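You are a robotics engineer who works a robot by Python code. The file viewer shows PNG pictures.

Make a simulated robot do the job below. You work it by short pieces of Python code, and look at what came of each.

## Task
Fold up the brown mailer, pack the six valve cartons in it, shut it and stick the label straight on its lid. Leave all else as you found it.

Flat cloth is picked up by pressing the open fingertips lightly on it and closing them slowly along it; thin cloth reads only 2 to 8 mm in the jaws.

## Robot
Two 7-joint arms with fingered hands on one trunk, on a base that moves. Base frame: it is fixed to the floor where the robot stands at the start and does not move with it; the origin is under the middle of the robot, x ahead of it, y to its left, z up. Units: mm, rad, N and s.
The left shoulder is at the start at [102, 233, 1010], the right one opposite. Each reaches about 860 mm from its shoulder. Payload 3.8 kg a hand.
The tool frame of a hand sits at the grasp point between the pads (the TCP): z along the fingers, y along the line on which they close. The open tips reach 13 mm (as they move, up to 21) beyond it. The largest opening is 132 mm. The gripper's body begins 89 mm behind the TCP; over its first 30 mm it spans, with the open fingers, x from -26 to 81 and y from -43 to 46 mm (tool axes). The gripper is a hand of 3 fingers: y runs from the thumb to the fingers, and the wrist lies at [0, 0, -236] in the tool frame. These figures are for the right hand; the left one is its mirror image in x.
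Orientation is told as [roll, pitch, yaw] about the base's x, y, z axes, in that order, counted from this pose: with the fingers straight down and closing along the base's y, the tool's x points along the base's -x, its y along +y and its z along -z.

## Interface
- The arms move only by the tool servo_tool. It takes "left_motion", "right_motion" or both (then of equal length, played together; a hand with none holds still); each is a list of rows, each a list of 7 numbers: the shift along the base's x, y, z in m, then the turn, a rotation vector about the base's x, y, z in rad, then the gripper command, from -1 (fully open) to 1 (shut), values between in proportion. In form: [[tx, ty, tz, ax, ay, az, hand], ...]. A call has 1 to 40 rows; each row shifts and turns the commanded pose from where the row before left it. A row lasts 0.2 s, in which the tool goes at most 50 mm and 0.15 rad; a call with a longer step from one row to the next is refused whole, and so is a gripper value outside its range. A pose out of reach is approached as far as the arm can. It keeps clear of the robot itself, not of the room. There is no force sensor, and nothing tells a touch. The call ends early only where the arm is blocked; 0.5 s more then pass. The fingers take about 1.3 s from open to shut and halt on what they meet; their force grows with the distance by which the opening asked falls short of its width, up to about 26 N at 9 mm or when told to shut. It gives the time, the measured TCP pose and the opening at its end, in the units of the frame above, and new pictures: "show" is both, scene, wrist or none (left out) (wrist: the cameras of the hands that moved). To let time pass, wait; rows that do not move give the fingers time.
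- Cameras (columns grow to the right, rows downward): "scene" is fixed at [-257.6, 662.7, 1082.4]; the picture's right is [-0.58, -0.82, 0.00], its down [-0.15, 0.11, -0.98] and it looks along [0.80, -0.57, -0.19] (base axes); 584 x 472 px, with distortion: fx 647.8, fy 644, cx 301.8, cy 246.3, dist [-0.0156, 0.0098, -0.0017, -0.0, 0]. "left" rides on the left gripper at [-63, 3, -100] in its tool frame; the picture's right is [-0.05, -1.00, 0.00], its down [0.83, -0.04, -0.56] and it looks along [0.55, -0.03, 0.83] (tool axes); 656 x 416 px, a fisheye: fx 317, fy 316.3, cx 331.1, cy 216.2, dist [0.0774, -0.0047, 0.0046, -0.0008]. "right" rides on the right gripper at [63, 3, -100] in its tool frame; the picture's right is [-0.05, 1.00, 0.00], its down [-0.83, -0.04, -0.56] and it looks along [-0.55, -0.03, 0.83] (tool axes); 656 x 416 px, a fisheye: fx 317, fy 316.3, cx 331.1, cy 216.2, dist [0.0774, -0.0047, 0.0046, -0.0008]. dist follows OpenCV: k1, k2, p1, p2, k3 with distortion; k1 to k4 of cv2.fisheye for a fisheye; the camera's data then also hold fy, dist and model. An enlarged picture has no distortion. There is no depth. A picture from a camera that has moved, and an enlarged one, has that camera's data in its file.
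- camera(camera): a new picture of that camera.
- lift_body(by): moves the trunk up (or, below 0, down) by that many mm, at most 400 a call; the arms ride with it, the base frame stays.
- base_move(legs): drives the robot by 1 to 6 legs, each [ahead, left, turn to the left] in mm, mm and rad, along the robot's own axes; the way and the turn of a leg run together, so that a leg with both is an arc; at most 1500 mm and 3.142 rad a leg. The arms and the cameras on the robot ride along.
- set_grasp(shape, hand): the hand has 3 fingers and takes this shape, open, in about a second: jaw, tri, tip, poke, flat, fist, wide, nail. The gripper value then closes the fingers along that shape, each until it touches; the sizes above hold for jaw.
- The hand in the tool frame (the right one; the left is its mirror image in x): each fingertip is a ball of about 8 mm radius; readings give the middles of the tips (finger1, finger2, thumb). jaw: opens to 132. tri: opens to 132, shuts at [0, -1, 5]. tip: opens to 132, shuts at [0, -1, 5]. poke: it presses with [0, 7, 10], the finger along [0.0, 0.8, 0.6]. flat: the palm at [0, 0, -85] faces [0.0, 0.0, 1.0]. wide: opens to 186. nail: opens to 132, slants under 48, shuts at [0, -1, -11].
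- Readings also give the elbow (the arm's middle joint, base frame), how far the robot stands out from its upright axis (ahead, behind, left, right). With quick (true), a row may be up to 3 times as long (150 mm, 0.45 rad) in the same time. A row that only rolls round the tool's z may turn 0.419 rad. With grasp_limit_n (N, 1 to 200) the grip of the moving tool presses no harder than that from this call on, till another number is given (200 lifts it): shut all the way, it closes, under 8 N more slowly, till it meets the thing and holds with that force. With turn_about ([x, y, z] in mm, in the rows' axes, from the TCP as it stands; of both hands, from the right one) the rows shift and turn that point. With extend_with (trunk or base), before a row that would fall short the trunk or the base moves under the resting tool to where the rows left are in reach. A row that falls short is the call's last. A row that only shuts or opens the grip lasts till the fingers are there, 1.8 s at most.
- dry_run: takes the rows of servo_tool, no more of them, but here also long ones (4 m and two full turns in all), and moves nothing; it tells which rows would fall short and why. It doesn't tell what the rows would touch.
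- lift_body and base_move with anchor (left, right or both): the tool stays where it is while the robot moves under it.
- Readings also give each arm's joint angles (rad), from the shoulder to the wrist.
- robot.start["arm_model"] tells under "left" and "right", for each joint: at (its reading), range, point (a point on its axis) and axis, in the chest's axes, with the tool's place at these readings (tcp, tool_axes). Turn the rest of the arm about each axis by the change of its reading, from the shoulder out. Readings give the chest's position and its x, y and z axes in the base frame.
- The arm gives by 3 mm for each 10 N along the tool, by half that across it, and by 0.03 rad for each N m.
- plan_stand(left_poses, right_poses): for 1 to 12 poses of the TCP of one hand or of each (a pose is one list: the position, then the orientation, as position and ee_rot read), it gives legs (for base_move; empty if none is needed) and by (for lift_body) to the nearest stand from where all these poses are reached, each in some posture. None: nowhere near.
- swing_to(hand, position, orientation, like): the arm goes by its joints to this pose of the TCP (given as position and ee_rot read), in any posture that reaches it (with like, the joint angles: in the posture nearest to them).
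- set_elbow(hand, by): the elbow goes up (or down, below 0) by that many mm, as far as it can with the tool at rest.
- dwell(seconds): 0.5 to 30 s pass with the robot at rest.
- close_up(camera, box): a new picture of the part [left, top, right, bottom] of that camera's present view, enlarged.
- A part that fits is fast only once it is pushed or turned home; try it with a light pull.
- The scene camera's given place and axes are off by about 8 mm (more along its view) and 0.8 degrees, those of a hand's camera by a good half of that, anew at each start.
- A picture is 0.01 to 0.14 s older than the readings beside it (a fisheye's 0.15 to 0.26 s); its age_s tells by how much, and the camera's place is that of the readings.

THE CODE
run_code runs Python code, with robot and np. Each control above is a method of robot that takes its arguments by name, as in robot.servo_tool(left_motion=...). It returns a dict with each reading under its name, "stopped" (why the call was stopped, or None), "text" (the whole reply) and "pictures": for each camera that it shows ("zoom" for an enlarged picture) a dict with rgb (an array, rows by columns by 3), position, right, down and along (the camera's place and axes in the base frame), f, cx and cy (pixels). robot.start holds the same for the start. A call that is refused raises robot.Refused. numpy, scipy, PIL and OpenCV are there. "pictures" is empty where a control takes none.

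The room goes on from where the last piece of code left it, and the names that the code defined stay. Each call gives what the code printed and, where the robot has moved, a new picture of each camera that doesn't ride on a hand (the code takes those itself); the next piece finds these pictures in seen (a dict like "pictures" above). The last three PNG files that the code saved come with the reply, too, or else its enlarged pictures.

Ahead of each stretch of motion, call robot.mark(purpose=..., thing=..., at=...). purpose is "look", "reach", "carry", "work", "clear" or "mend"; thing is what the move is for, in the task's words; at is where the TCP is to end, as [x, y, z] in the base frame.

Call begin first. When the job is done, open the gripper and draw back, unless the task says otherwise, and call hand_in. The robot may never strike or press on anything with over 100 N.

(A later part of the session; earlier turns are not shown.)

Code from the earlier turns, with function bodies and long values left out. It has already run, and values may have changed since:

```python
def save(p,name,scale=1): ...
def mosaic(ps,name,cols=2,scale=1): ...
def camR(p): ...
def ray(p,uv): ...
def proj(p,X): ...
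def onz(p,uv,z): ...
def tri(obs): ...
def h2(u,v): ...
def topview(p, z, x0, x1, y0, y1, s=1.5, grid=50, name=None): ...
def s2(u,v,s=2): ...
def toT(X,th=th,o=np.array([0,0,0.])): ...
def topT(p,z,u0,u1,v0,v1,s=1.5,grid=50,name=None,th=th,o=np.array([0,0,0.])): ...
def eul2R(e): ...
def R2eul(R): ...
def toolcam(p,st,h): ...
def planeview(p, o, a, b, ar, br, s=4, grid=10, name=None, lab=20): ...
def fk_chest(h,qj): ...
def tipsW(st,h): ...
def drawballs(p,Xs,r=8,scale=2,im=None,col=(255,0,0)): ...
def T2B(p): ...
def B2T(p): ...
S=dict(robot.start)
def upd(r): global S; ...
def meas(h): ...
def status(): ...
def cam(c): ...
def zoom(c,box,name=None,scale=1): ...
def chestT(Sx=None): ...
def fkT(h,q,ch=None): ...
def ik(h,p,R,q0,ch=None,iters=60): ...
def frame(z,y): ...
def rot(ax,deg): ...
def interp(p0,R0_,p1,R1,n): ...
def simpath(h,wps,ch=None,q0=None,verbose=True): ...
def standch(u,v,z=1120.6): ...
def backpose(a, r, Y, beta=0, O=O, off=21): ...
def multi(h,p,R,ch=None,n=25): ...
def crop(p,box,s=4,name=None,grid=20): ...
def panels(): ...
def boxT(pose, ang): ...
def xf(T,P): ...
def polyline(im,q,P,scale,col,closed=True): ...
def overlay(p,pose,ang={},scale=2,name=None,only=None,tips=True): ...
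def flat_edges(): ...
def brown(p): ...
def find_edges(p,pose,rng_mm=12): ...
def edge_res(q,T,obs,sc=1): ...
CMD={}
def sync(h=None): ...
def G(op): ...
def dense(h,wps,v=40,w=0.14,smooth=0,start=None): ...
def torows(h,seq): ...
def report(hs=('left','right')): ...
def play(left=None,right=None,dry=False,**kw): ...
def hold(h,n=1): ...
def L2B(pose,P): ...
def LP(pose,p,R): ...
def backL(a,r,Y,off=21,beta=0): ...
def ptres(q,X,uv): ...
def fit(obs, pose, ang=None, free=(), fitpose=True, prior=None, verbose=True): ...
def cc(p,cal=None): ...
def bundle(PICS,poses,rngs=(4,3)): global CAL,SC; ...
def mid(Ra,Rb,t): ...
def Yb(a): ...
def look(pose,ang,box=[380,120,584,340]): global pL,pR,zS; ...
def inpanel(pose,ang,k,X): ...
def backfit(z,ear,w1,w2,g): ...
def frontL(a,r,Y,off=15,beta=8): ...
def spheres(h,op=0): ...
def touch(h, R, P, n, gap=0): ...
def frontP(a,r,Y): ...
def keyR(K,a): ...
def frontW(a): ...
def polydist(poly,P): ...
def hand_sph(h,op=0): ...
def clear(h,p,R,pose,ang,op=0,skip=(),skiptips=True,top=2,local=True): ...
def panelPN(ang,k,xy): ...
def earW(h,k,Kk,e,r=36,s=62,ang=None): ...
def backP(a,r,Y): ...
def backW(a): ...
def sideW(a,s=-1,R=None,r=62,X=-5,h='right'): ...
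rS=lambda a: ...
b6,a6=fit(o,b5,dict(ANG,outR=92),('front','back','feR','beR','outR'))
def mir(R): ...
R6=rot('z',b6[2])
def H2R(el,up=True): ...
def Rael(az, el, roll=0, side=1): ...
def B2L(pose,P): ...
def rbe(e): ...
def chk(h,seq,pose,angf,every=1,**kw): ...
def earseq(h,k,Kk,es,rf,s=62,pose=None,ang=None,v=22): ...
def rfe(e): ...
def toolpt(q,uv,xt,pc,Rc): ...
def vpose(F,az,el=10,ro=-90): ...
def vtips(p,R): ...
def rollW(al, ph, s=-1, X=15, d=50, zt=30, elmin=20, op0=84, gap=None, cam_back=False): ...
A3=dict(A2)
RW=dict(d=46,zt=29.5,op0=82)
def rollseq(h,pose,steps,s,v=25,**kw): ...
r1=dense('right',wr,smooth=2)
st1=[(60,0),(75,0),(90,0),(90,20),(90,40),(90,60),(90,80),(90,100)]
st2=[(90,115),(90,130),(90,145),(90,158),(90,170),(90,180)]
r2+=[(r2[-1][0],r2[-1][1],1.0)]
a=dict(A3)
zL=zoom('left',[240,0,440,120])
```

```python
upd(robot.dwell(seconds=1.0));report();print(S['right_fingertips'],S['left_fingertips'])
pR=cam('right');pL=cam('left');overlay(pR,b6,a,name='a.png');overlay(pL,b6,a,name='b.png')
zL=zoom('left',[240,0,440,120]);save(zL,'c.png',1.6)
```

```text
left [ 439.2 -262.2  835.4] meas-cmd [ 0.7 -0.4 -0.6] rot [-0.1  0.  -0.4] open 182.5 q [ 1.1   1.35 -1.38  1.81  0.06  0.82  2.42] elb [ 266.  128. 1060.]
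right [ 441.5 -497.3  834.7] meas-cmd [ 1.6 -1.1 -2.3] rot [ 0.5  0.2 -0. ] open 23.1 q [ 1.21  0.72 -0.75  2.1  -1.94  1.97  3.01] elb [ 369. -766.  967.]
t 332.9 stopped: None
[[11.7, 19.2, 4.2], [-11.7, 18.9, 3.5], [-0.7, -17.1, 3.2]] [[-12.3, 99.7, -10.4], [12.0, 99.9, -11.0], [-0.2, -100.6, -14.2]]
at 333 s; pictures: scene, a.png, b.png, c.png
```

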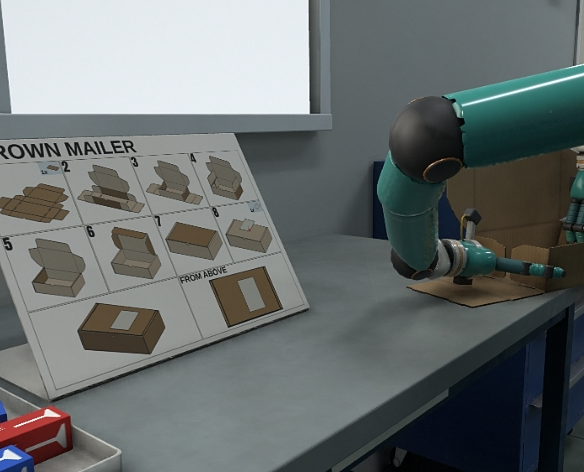

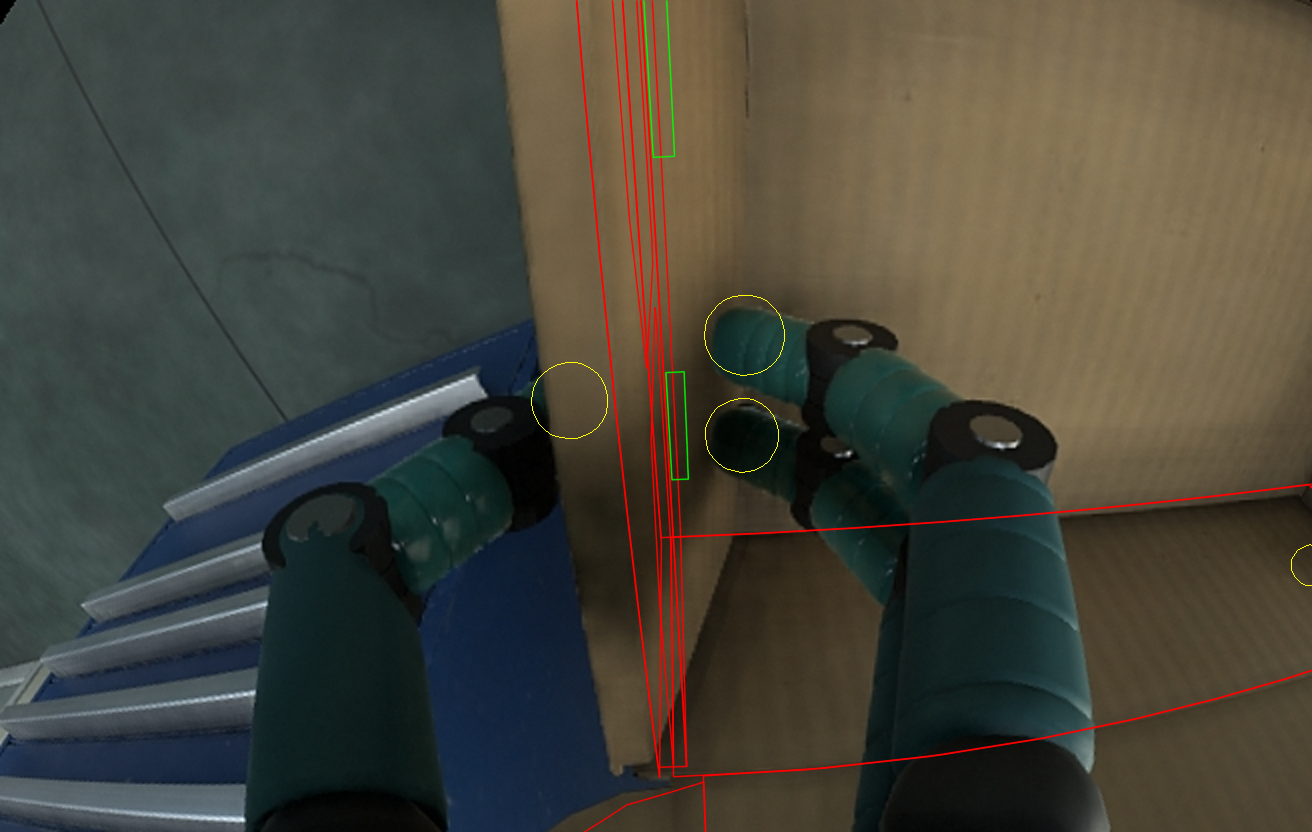

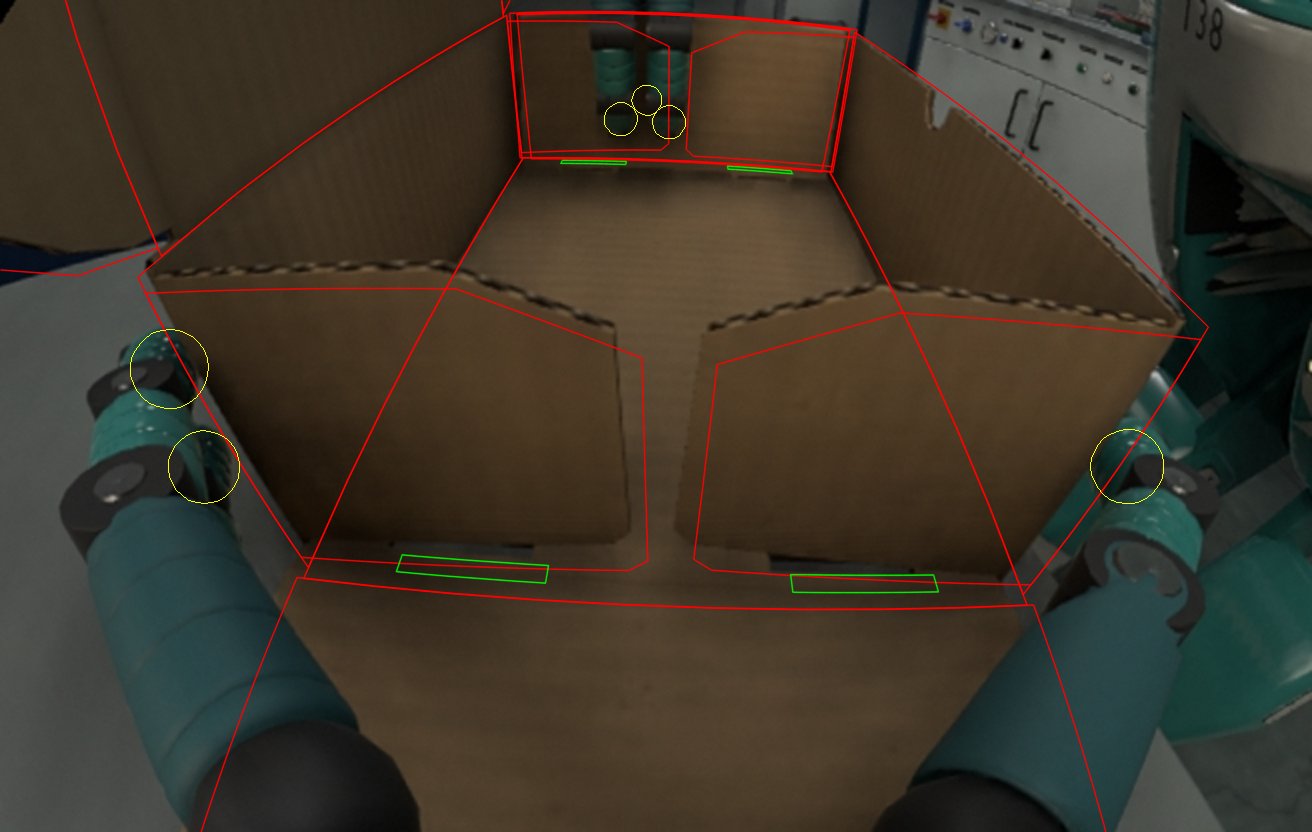

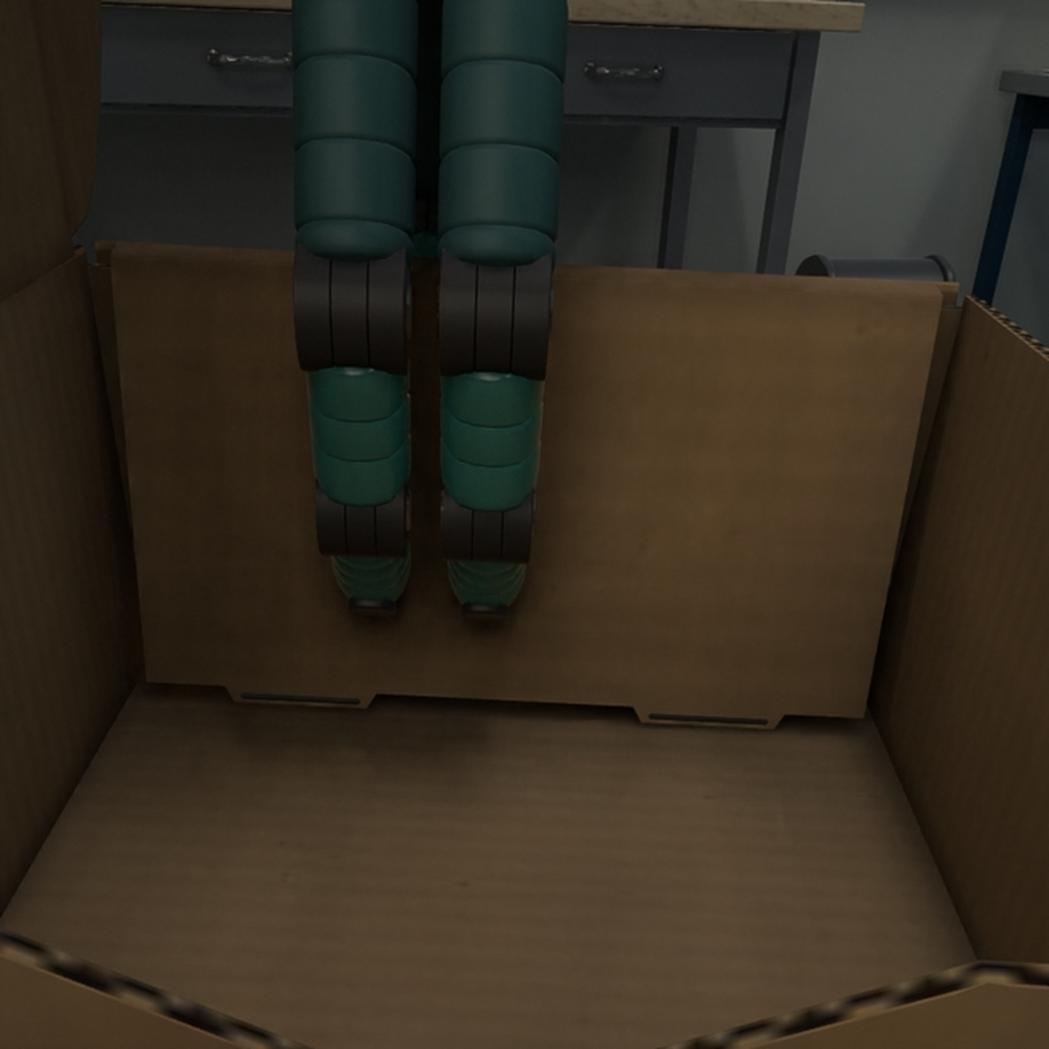

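```python
for k in range(2):
    upd(robot.dwell(seconds=1.0));print(S['right_opening'],S['right_fingertips'])
report()
pR=cam('right');pL=cam('left');overlay(pR,b6,a,name='a.png');overlay(pL,b6,a,name='b.png')
zL=zoom('left',[240,0,440,120]);save(zL,'c.png',1.6)
```

```text
17.9 [[12.1, 12.4, 3.7], [-11.8, 11.6, 2.6], [-0.7, -9.9, 1.2]]
13.5 [[12.1, 12.4, 3.7], [-12.0, 10.6, 3.3], [0.1, -9.0, 0.4]]
left [ 439.2 -262.2  835.4] meas-cmd [ 0.7 -0.4 -0.6] rot [-0.1  0.1 -0.4] open 182.5 q [ 1.1   1.35 -1.38  1.81  0.06  0.82  2.42] elb [ 266.  128. 1060.]
right [ 441.5 -497.5  834.7] meas-cmd [ 1.6 -1.3 -2.3] rot [0.4 0.  0.1] open 13.5 q [ 1.21  0.72 -0.76  2.1  -1.94  1.98  3.01] elb [ 367. -763.  968.]
t 335.0 stopped: None
at 335 s; pictures: scene, a.png, b.png, c.png
```

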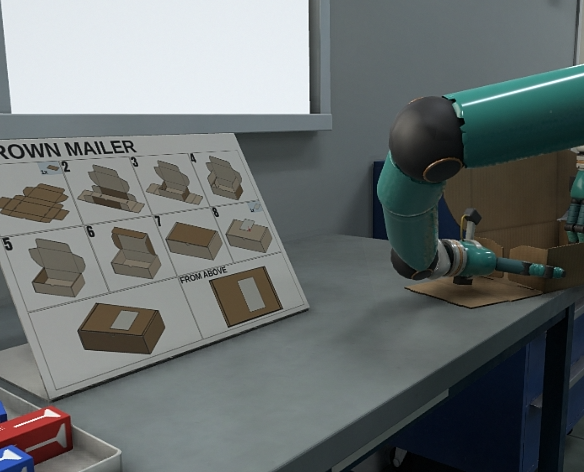

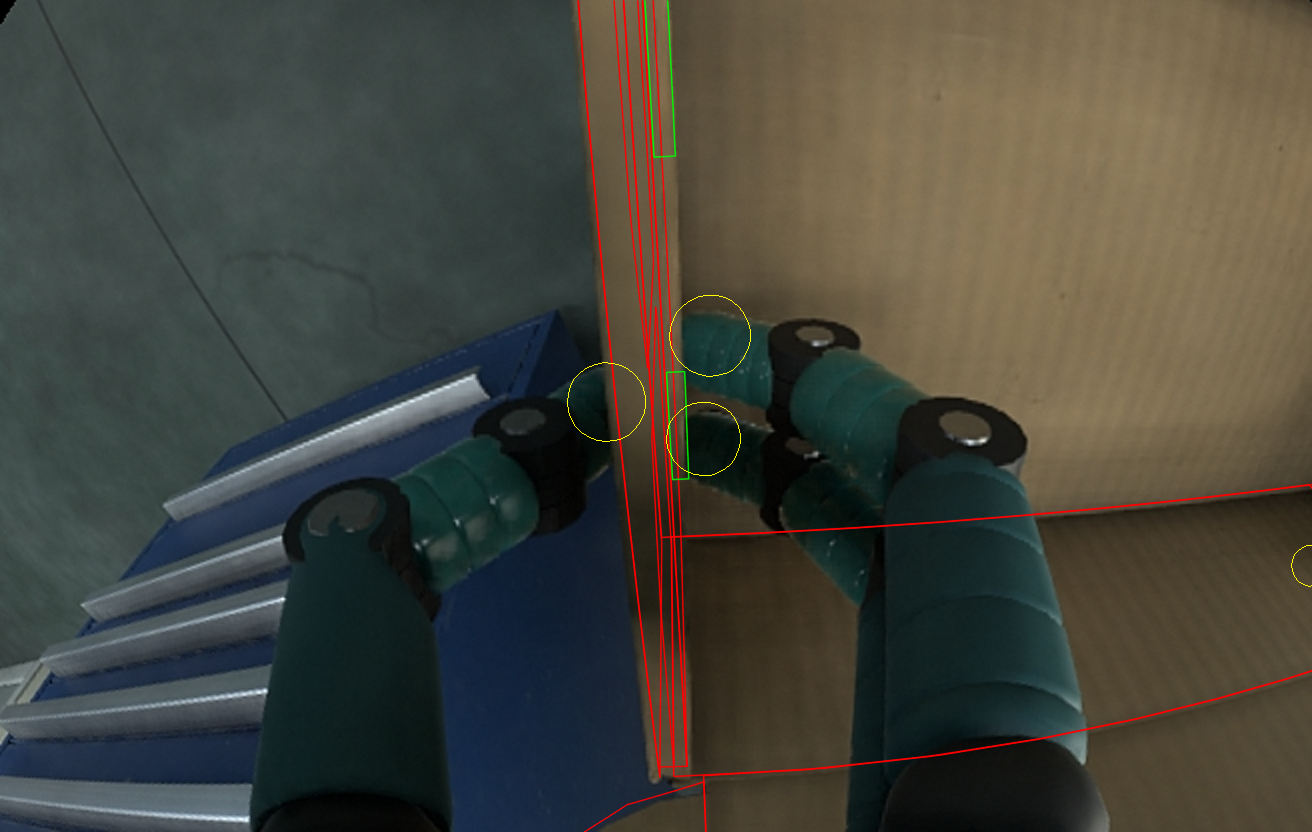

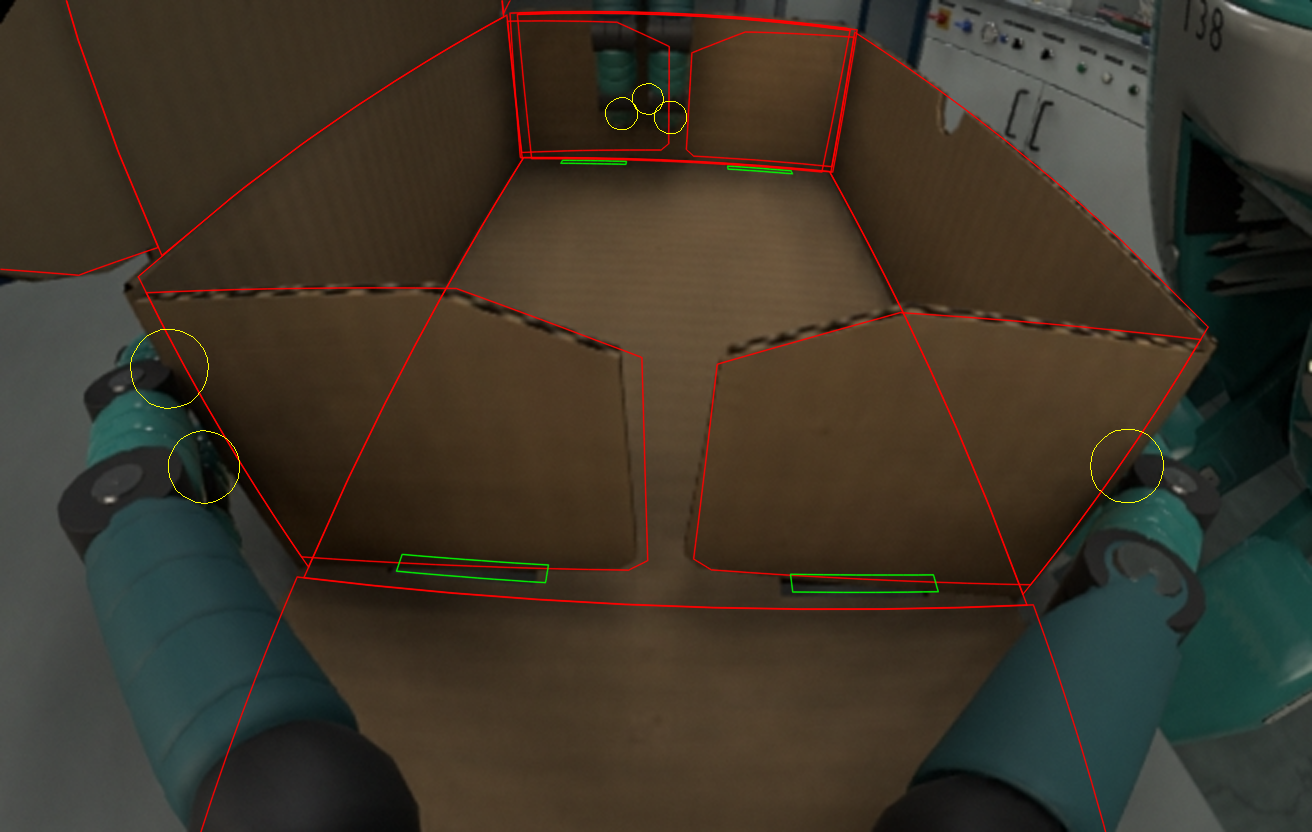

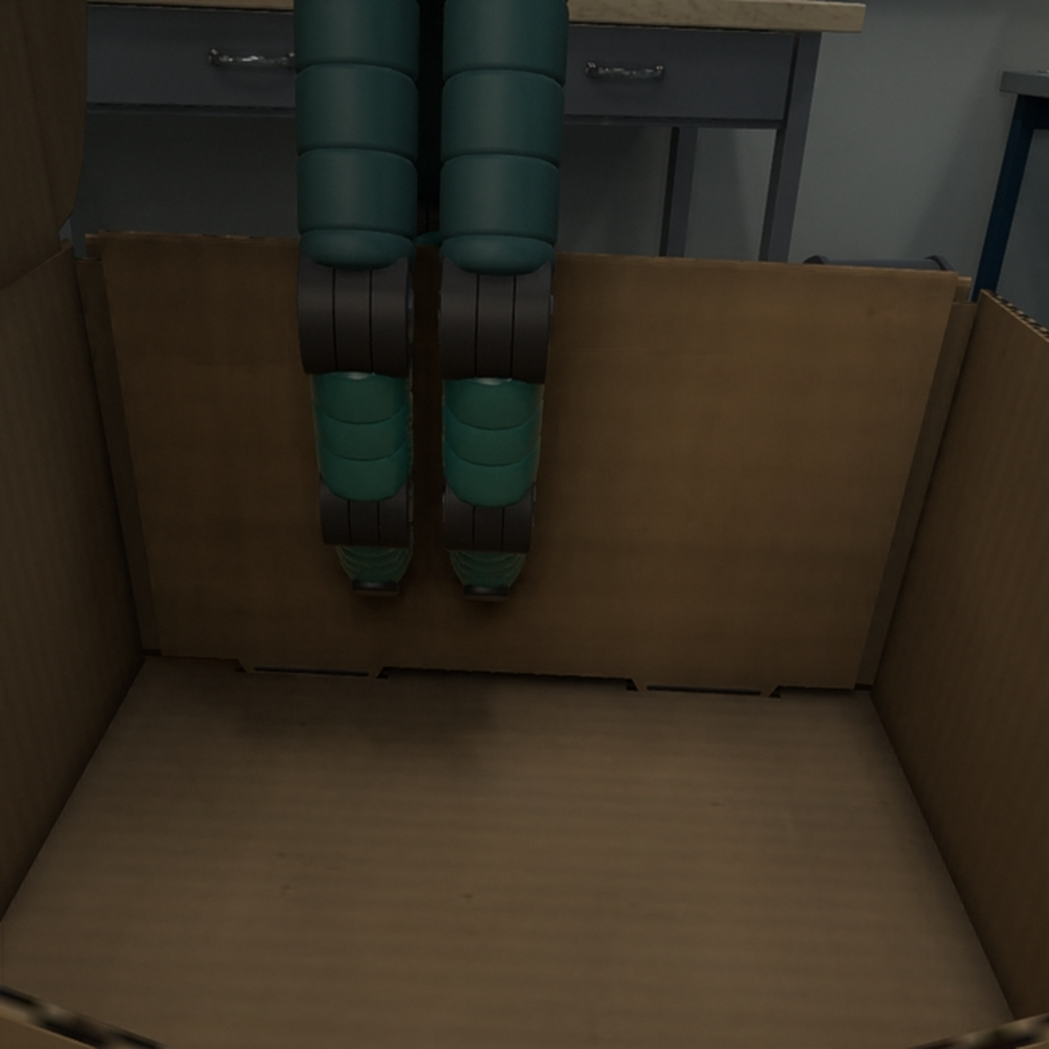

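```python
p,R,g=CMD['right']
r2=dense('right',[(p+[0,0,-8],R,1.0,4)])
r2+=[r2[-1]]*2
robot.mark(purpose='work',thing='brown mailer: press right inner wall down until its tabs click',at=r2[-1][0].round().tolist())
r=play(right=r2);print(r['text'][:200] if r['stopped'] else '',S['right_fingertips'])
zL=zoom('left',[240,0,440,120]);save(zL,'c.png',1.6)
zL2=zoom('left',[270,70,420,100]);save(zL2,'a.png',2)
```

```text
right [ 441.8 -496.9  833. ] meas-cmd [ 1.9 -0.7  4. ] rot [ 0.4 -0.1  0.1] open 13.6 q [ 1.22  0.73 -0.78  2.1  -1.94  1.95  3.01] elb [ 366. -765.  971.]
t 336.0 stopped: None
 [[12.1, 12.4, 3.7], [-12.0, 10.6, 3.3], [0.1, -9.0, 0.4]]
at 336 s; pictures: scene, c.png, a.png
```

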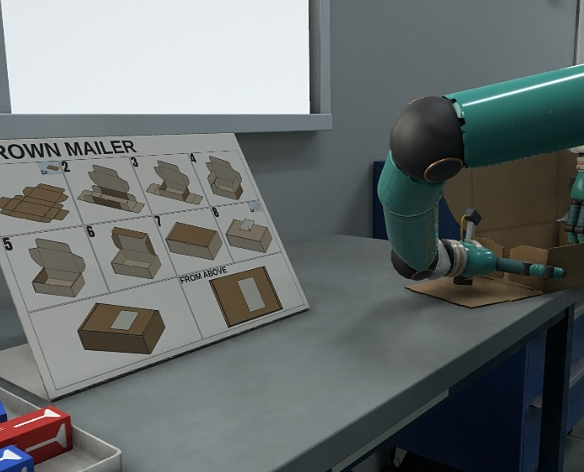

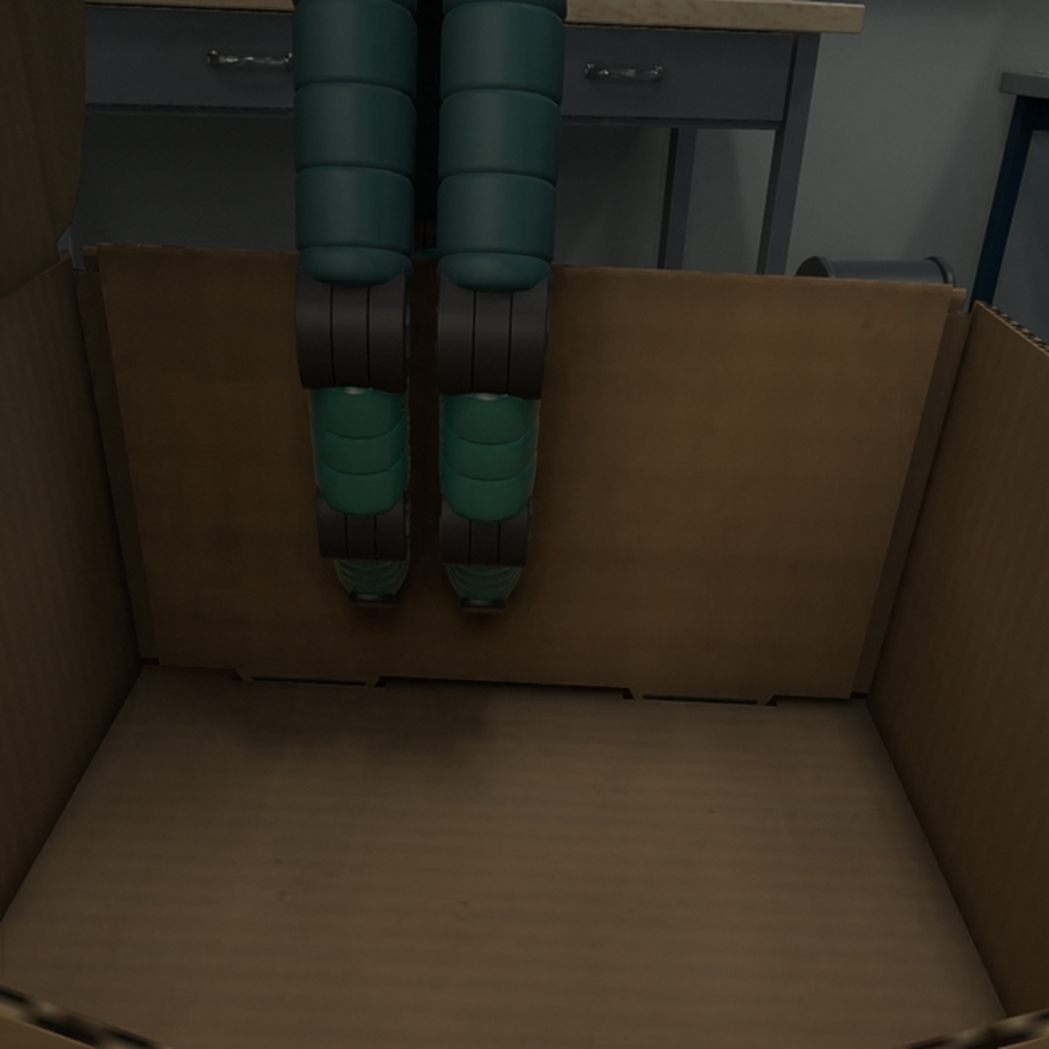

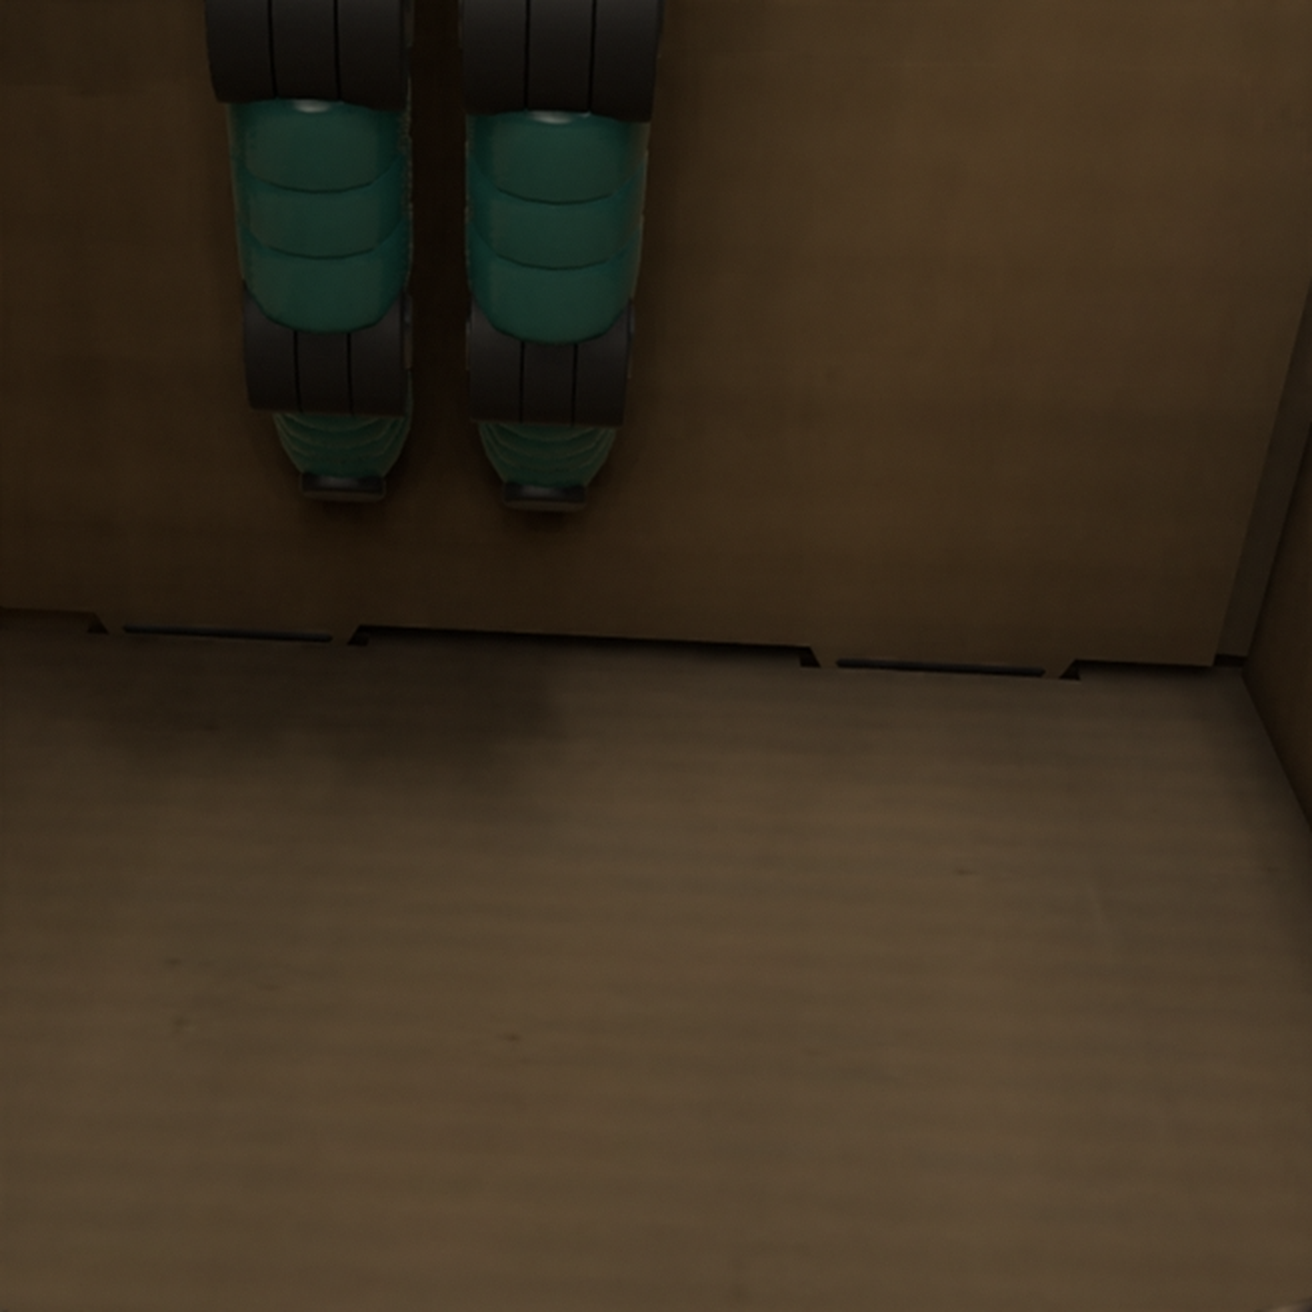

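```python
p,R,g=CMD['right']
Rn=rot(R6@np.array([1.,0,0]),-3)@R
print((R6.T@R)[:,2].round(3),(R6.T@Rn)[:,2].round(3))
r2=dense('right',[(p+[0,0,-7],Rn,1.0,3.5)])
r2+=[r2[-1]]*2
r=play(right=r2,dry=True)
```

```text
[ 0.   -0.02 -1.  ] [ 0.    -0.073 -0.997]
4 rows; dry: every row is in reach
right fingertips at the last pose, as now bent (base frame): [[430.0, -484.0, 817.0], [454.0, -486.0, 817.0], [441.0, -505.0, 820.0]]
at 336 s; pictures: scene
```

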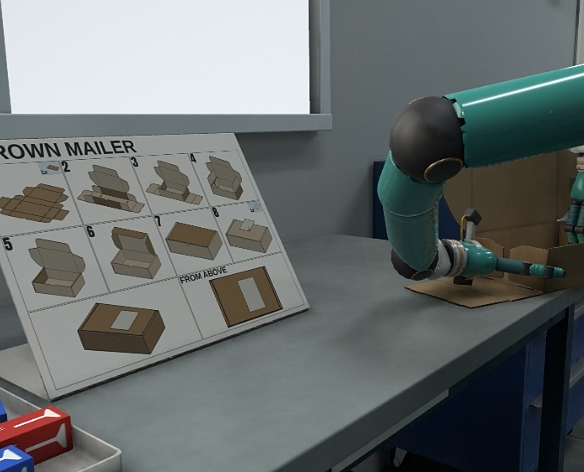

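```python
robot.mark(purpose='work',thing='brown mailer: press right inner wall down until its tabs click',at=r2[-1][0].round().tolist())
r=play(right=r2);print(r['text'][:300] if r['stopped'] else '',S['right_fingertips'])
zL=zoom('left',[240,0,440,120]);save(zL,'c.png',1.6)
zL2=zoom('left',[270,70,420,100]);save(zL2,'a.png',2)
```

```text
right [ 442.  -495.6  830.9] meas-cmd [2.1 0.6 8.9] rot [ 0.7 -0.2  0.4] open 15.9 q [ 1.23  0.69 -0.78  2.08 -1.97  2.01  3.01] elb [ 369. -753.  964.]
t 337.0 stopped: None
 [[12.3, 11.4, 1.6], [-12.7, 10.5, 2.0], [1.3, -10.1, 1.0]]
at 337 s; pictures: scene, c.png, a.png
```

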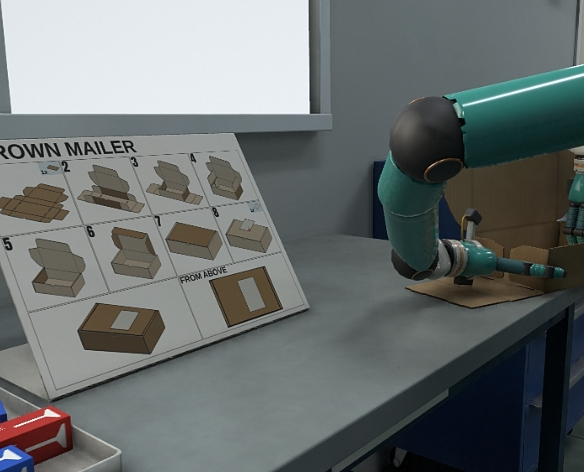

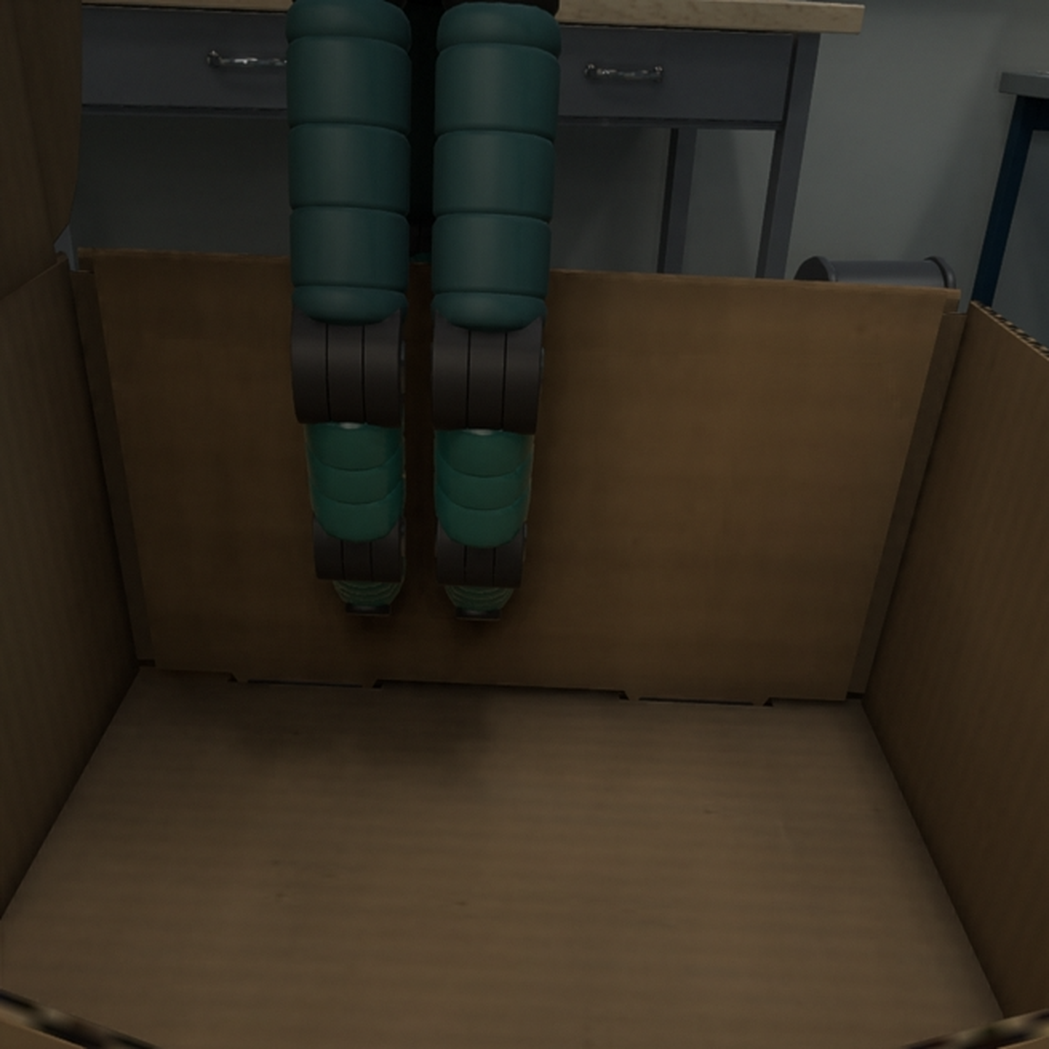

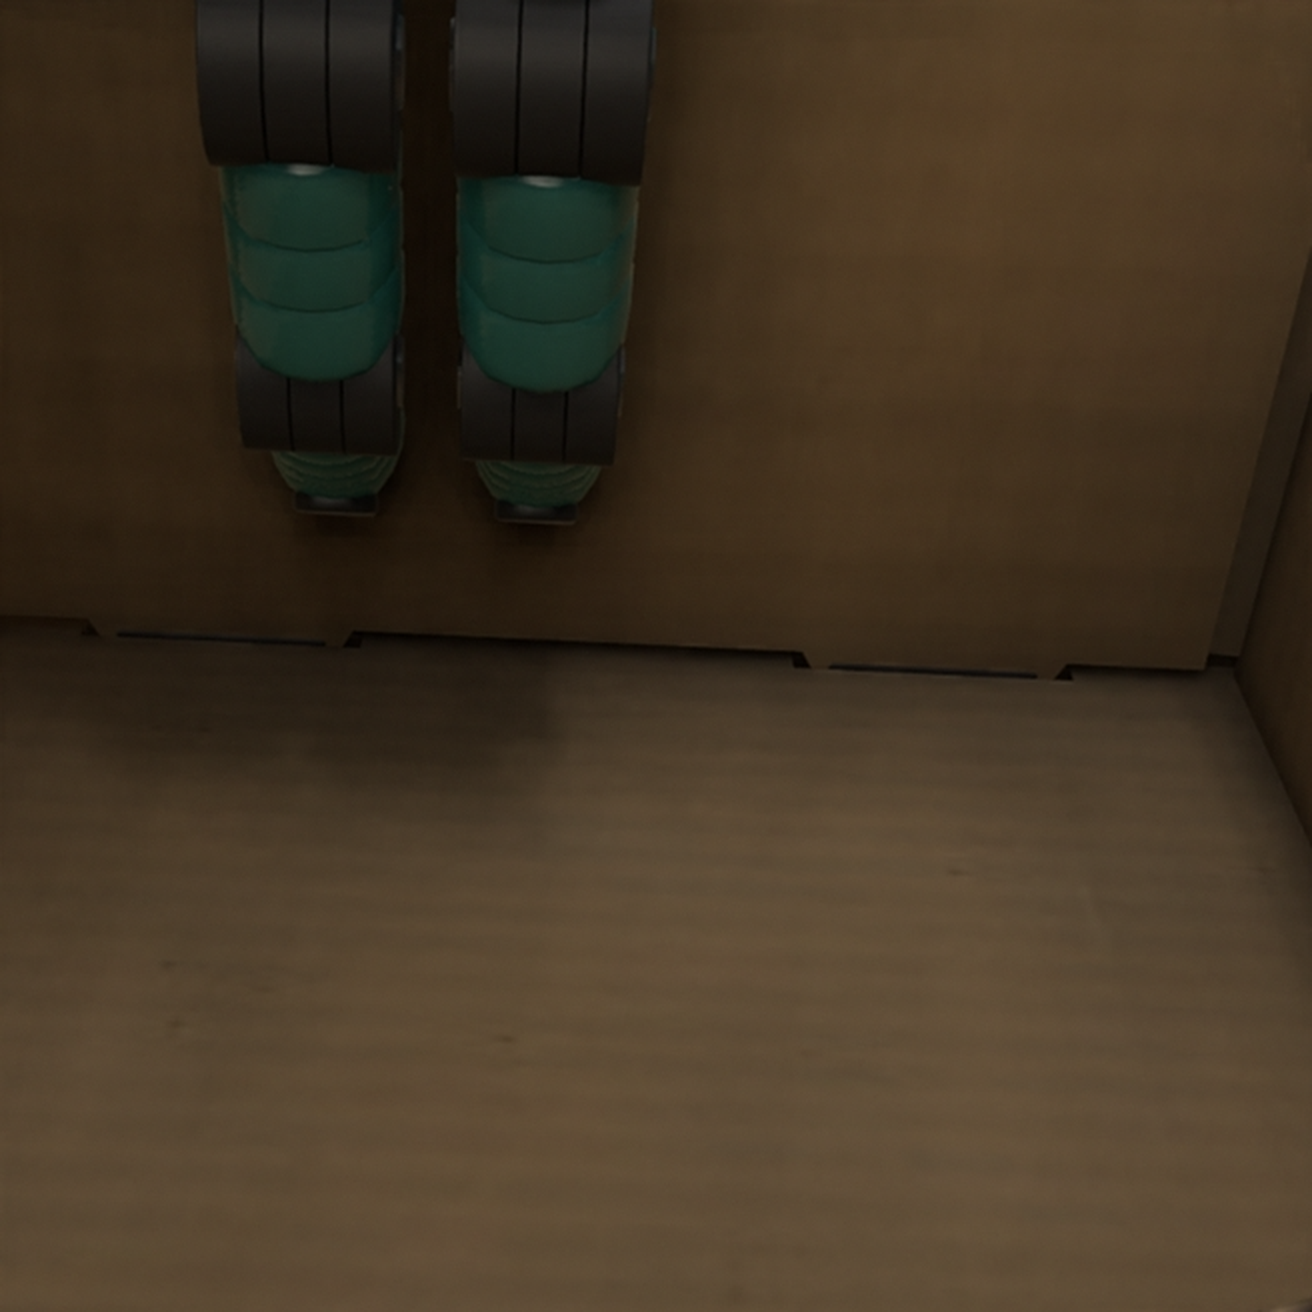

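```python
p,R,g=CMD['right']
Rn=rot(R6@np.array([1.,0,0]),4)@R
r2=dense('right',[(p+[0,0,7],R,1.0,7),(p+[0,0,11],Rn,G(30),7)])
r2+=[r2[-1]]*4
robot.mark(purpose='work',thing='brown mailer: check that the right tabs hold',at=r2[-1][0].round().tolist())
r=play(right=r2);print(r['text'][:300] if r['stopped'] else '',S['right_fingertips'])
zL=zoom('left',[240,0,440,120]);save(zL,'c.png',1.6)
zL2=zoom('left',[270,70,420,100]);save(zL2,'a.png',2)
pR=cam('right');overlay(pR,b6,a,name='b.png');
```

```text
right [ 441.  -496.7  833.3] meas-cmd [ 1.1 -0.5  0.3] rot [ 0.4  0.  -0. ] open 30.1 q [ 1.21  0.74 -0.76  2.1  -1.94  1.94  3.01] elb [ 366. -767.  968.]
t 338.9 stopped: None
 [[12.0, 23.1, 4.8], [-12.4, 22.3, 5.0], [-0.8, -24.9, 4.0]]
at 339 s; pictures: scene, c.png, a.png, b.png
```

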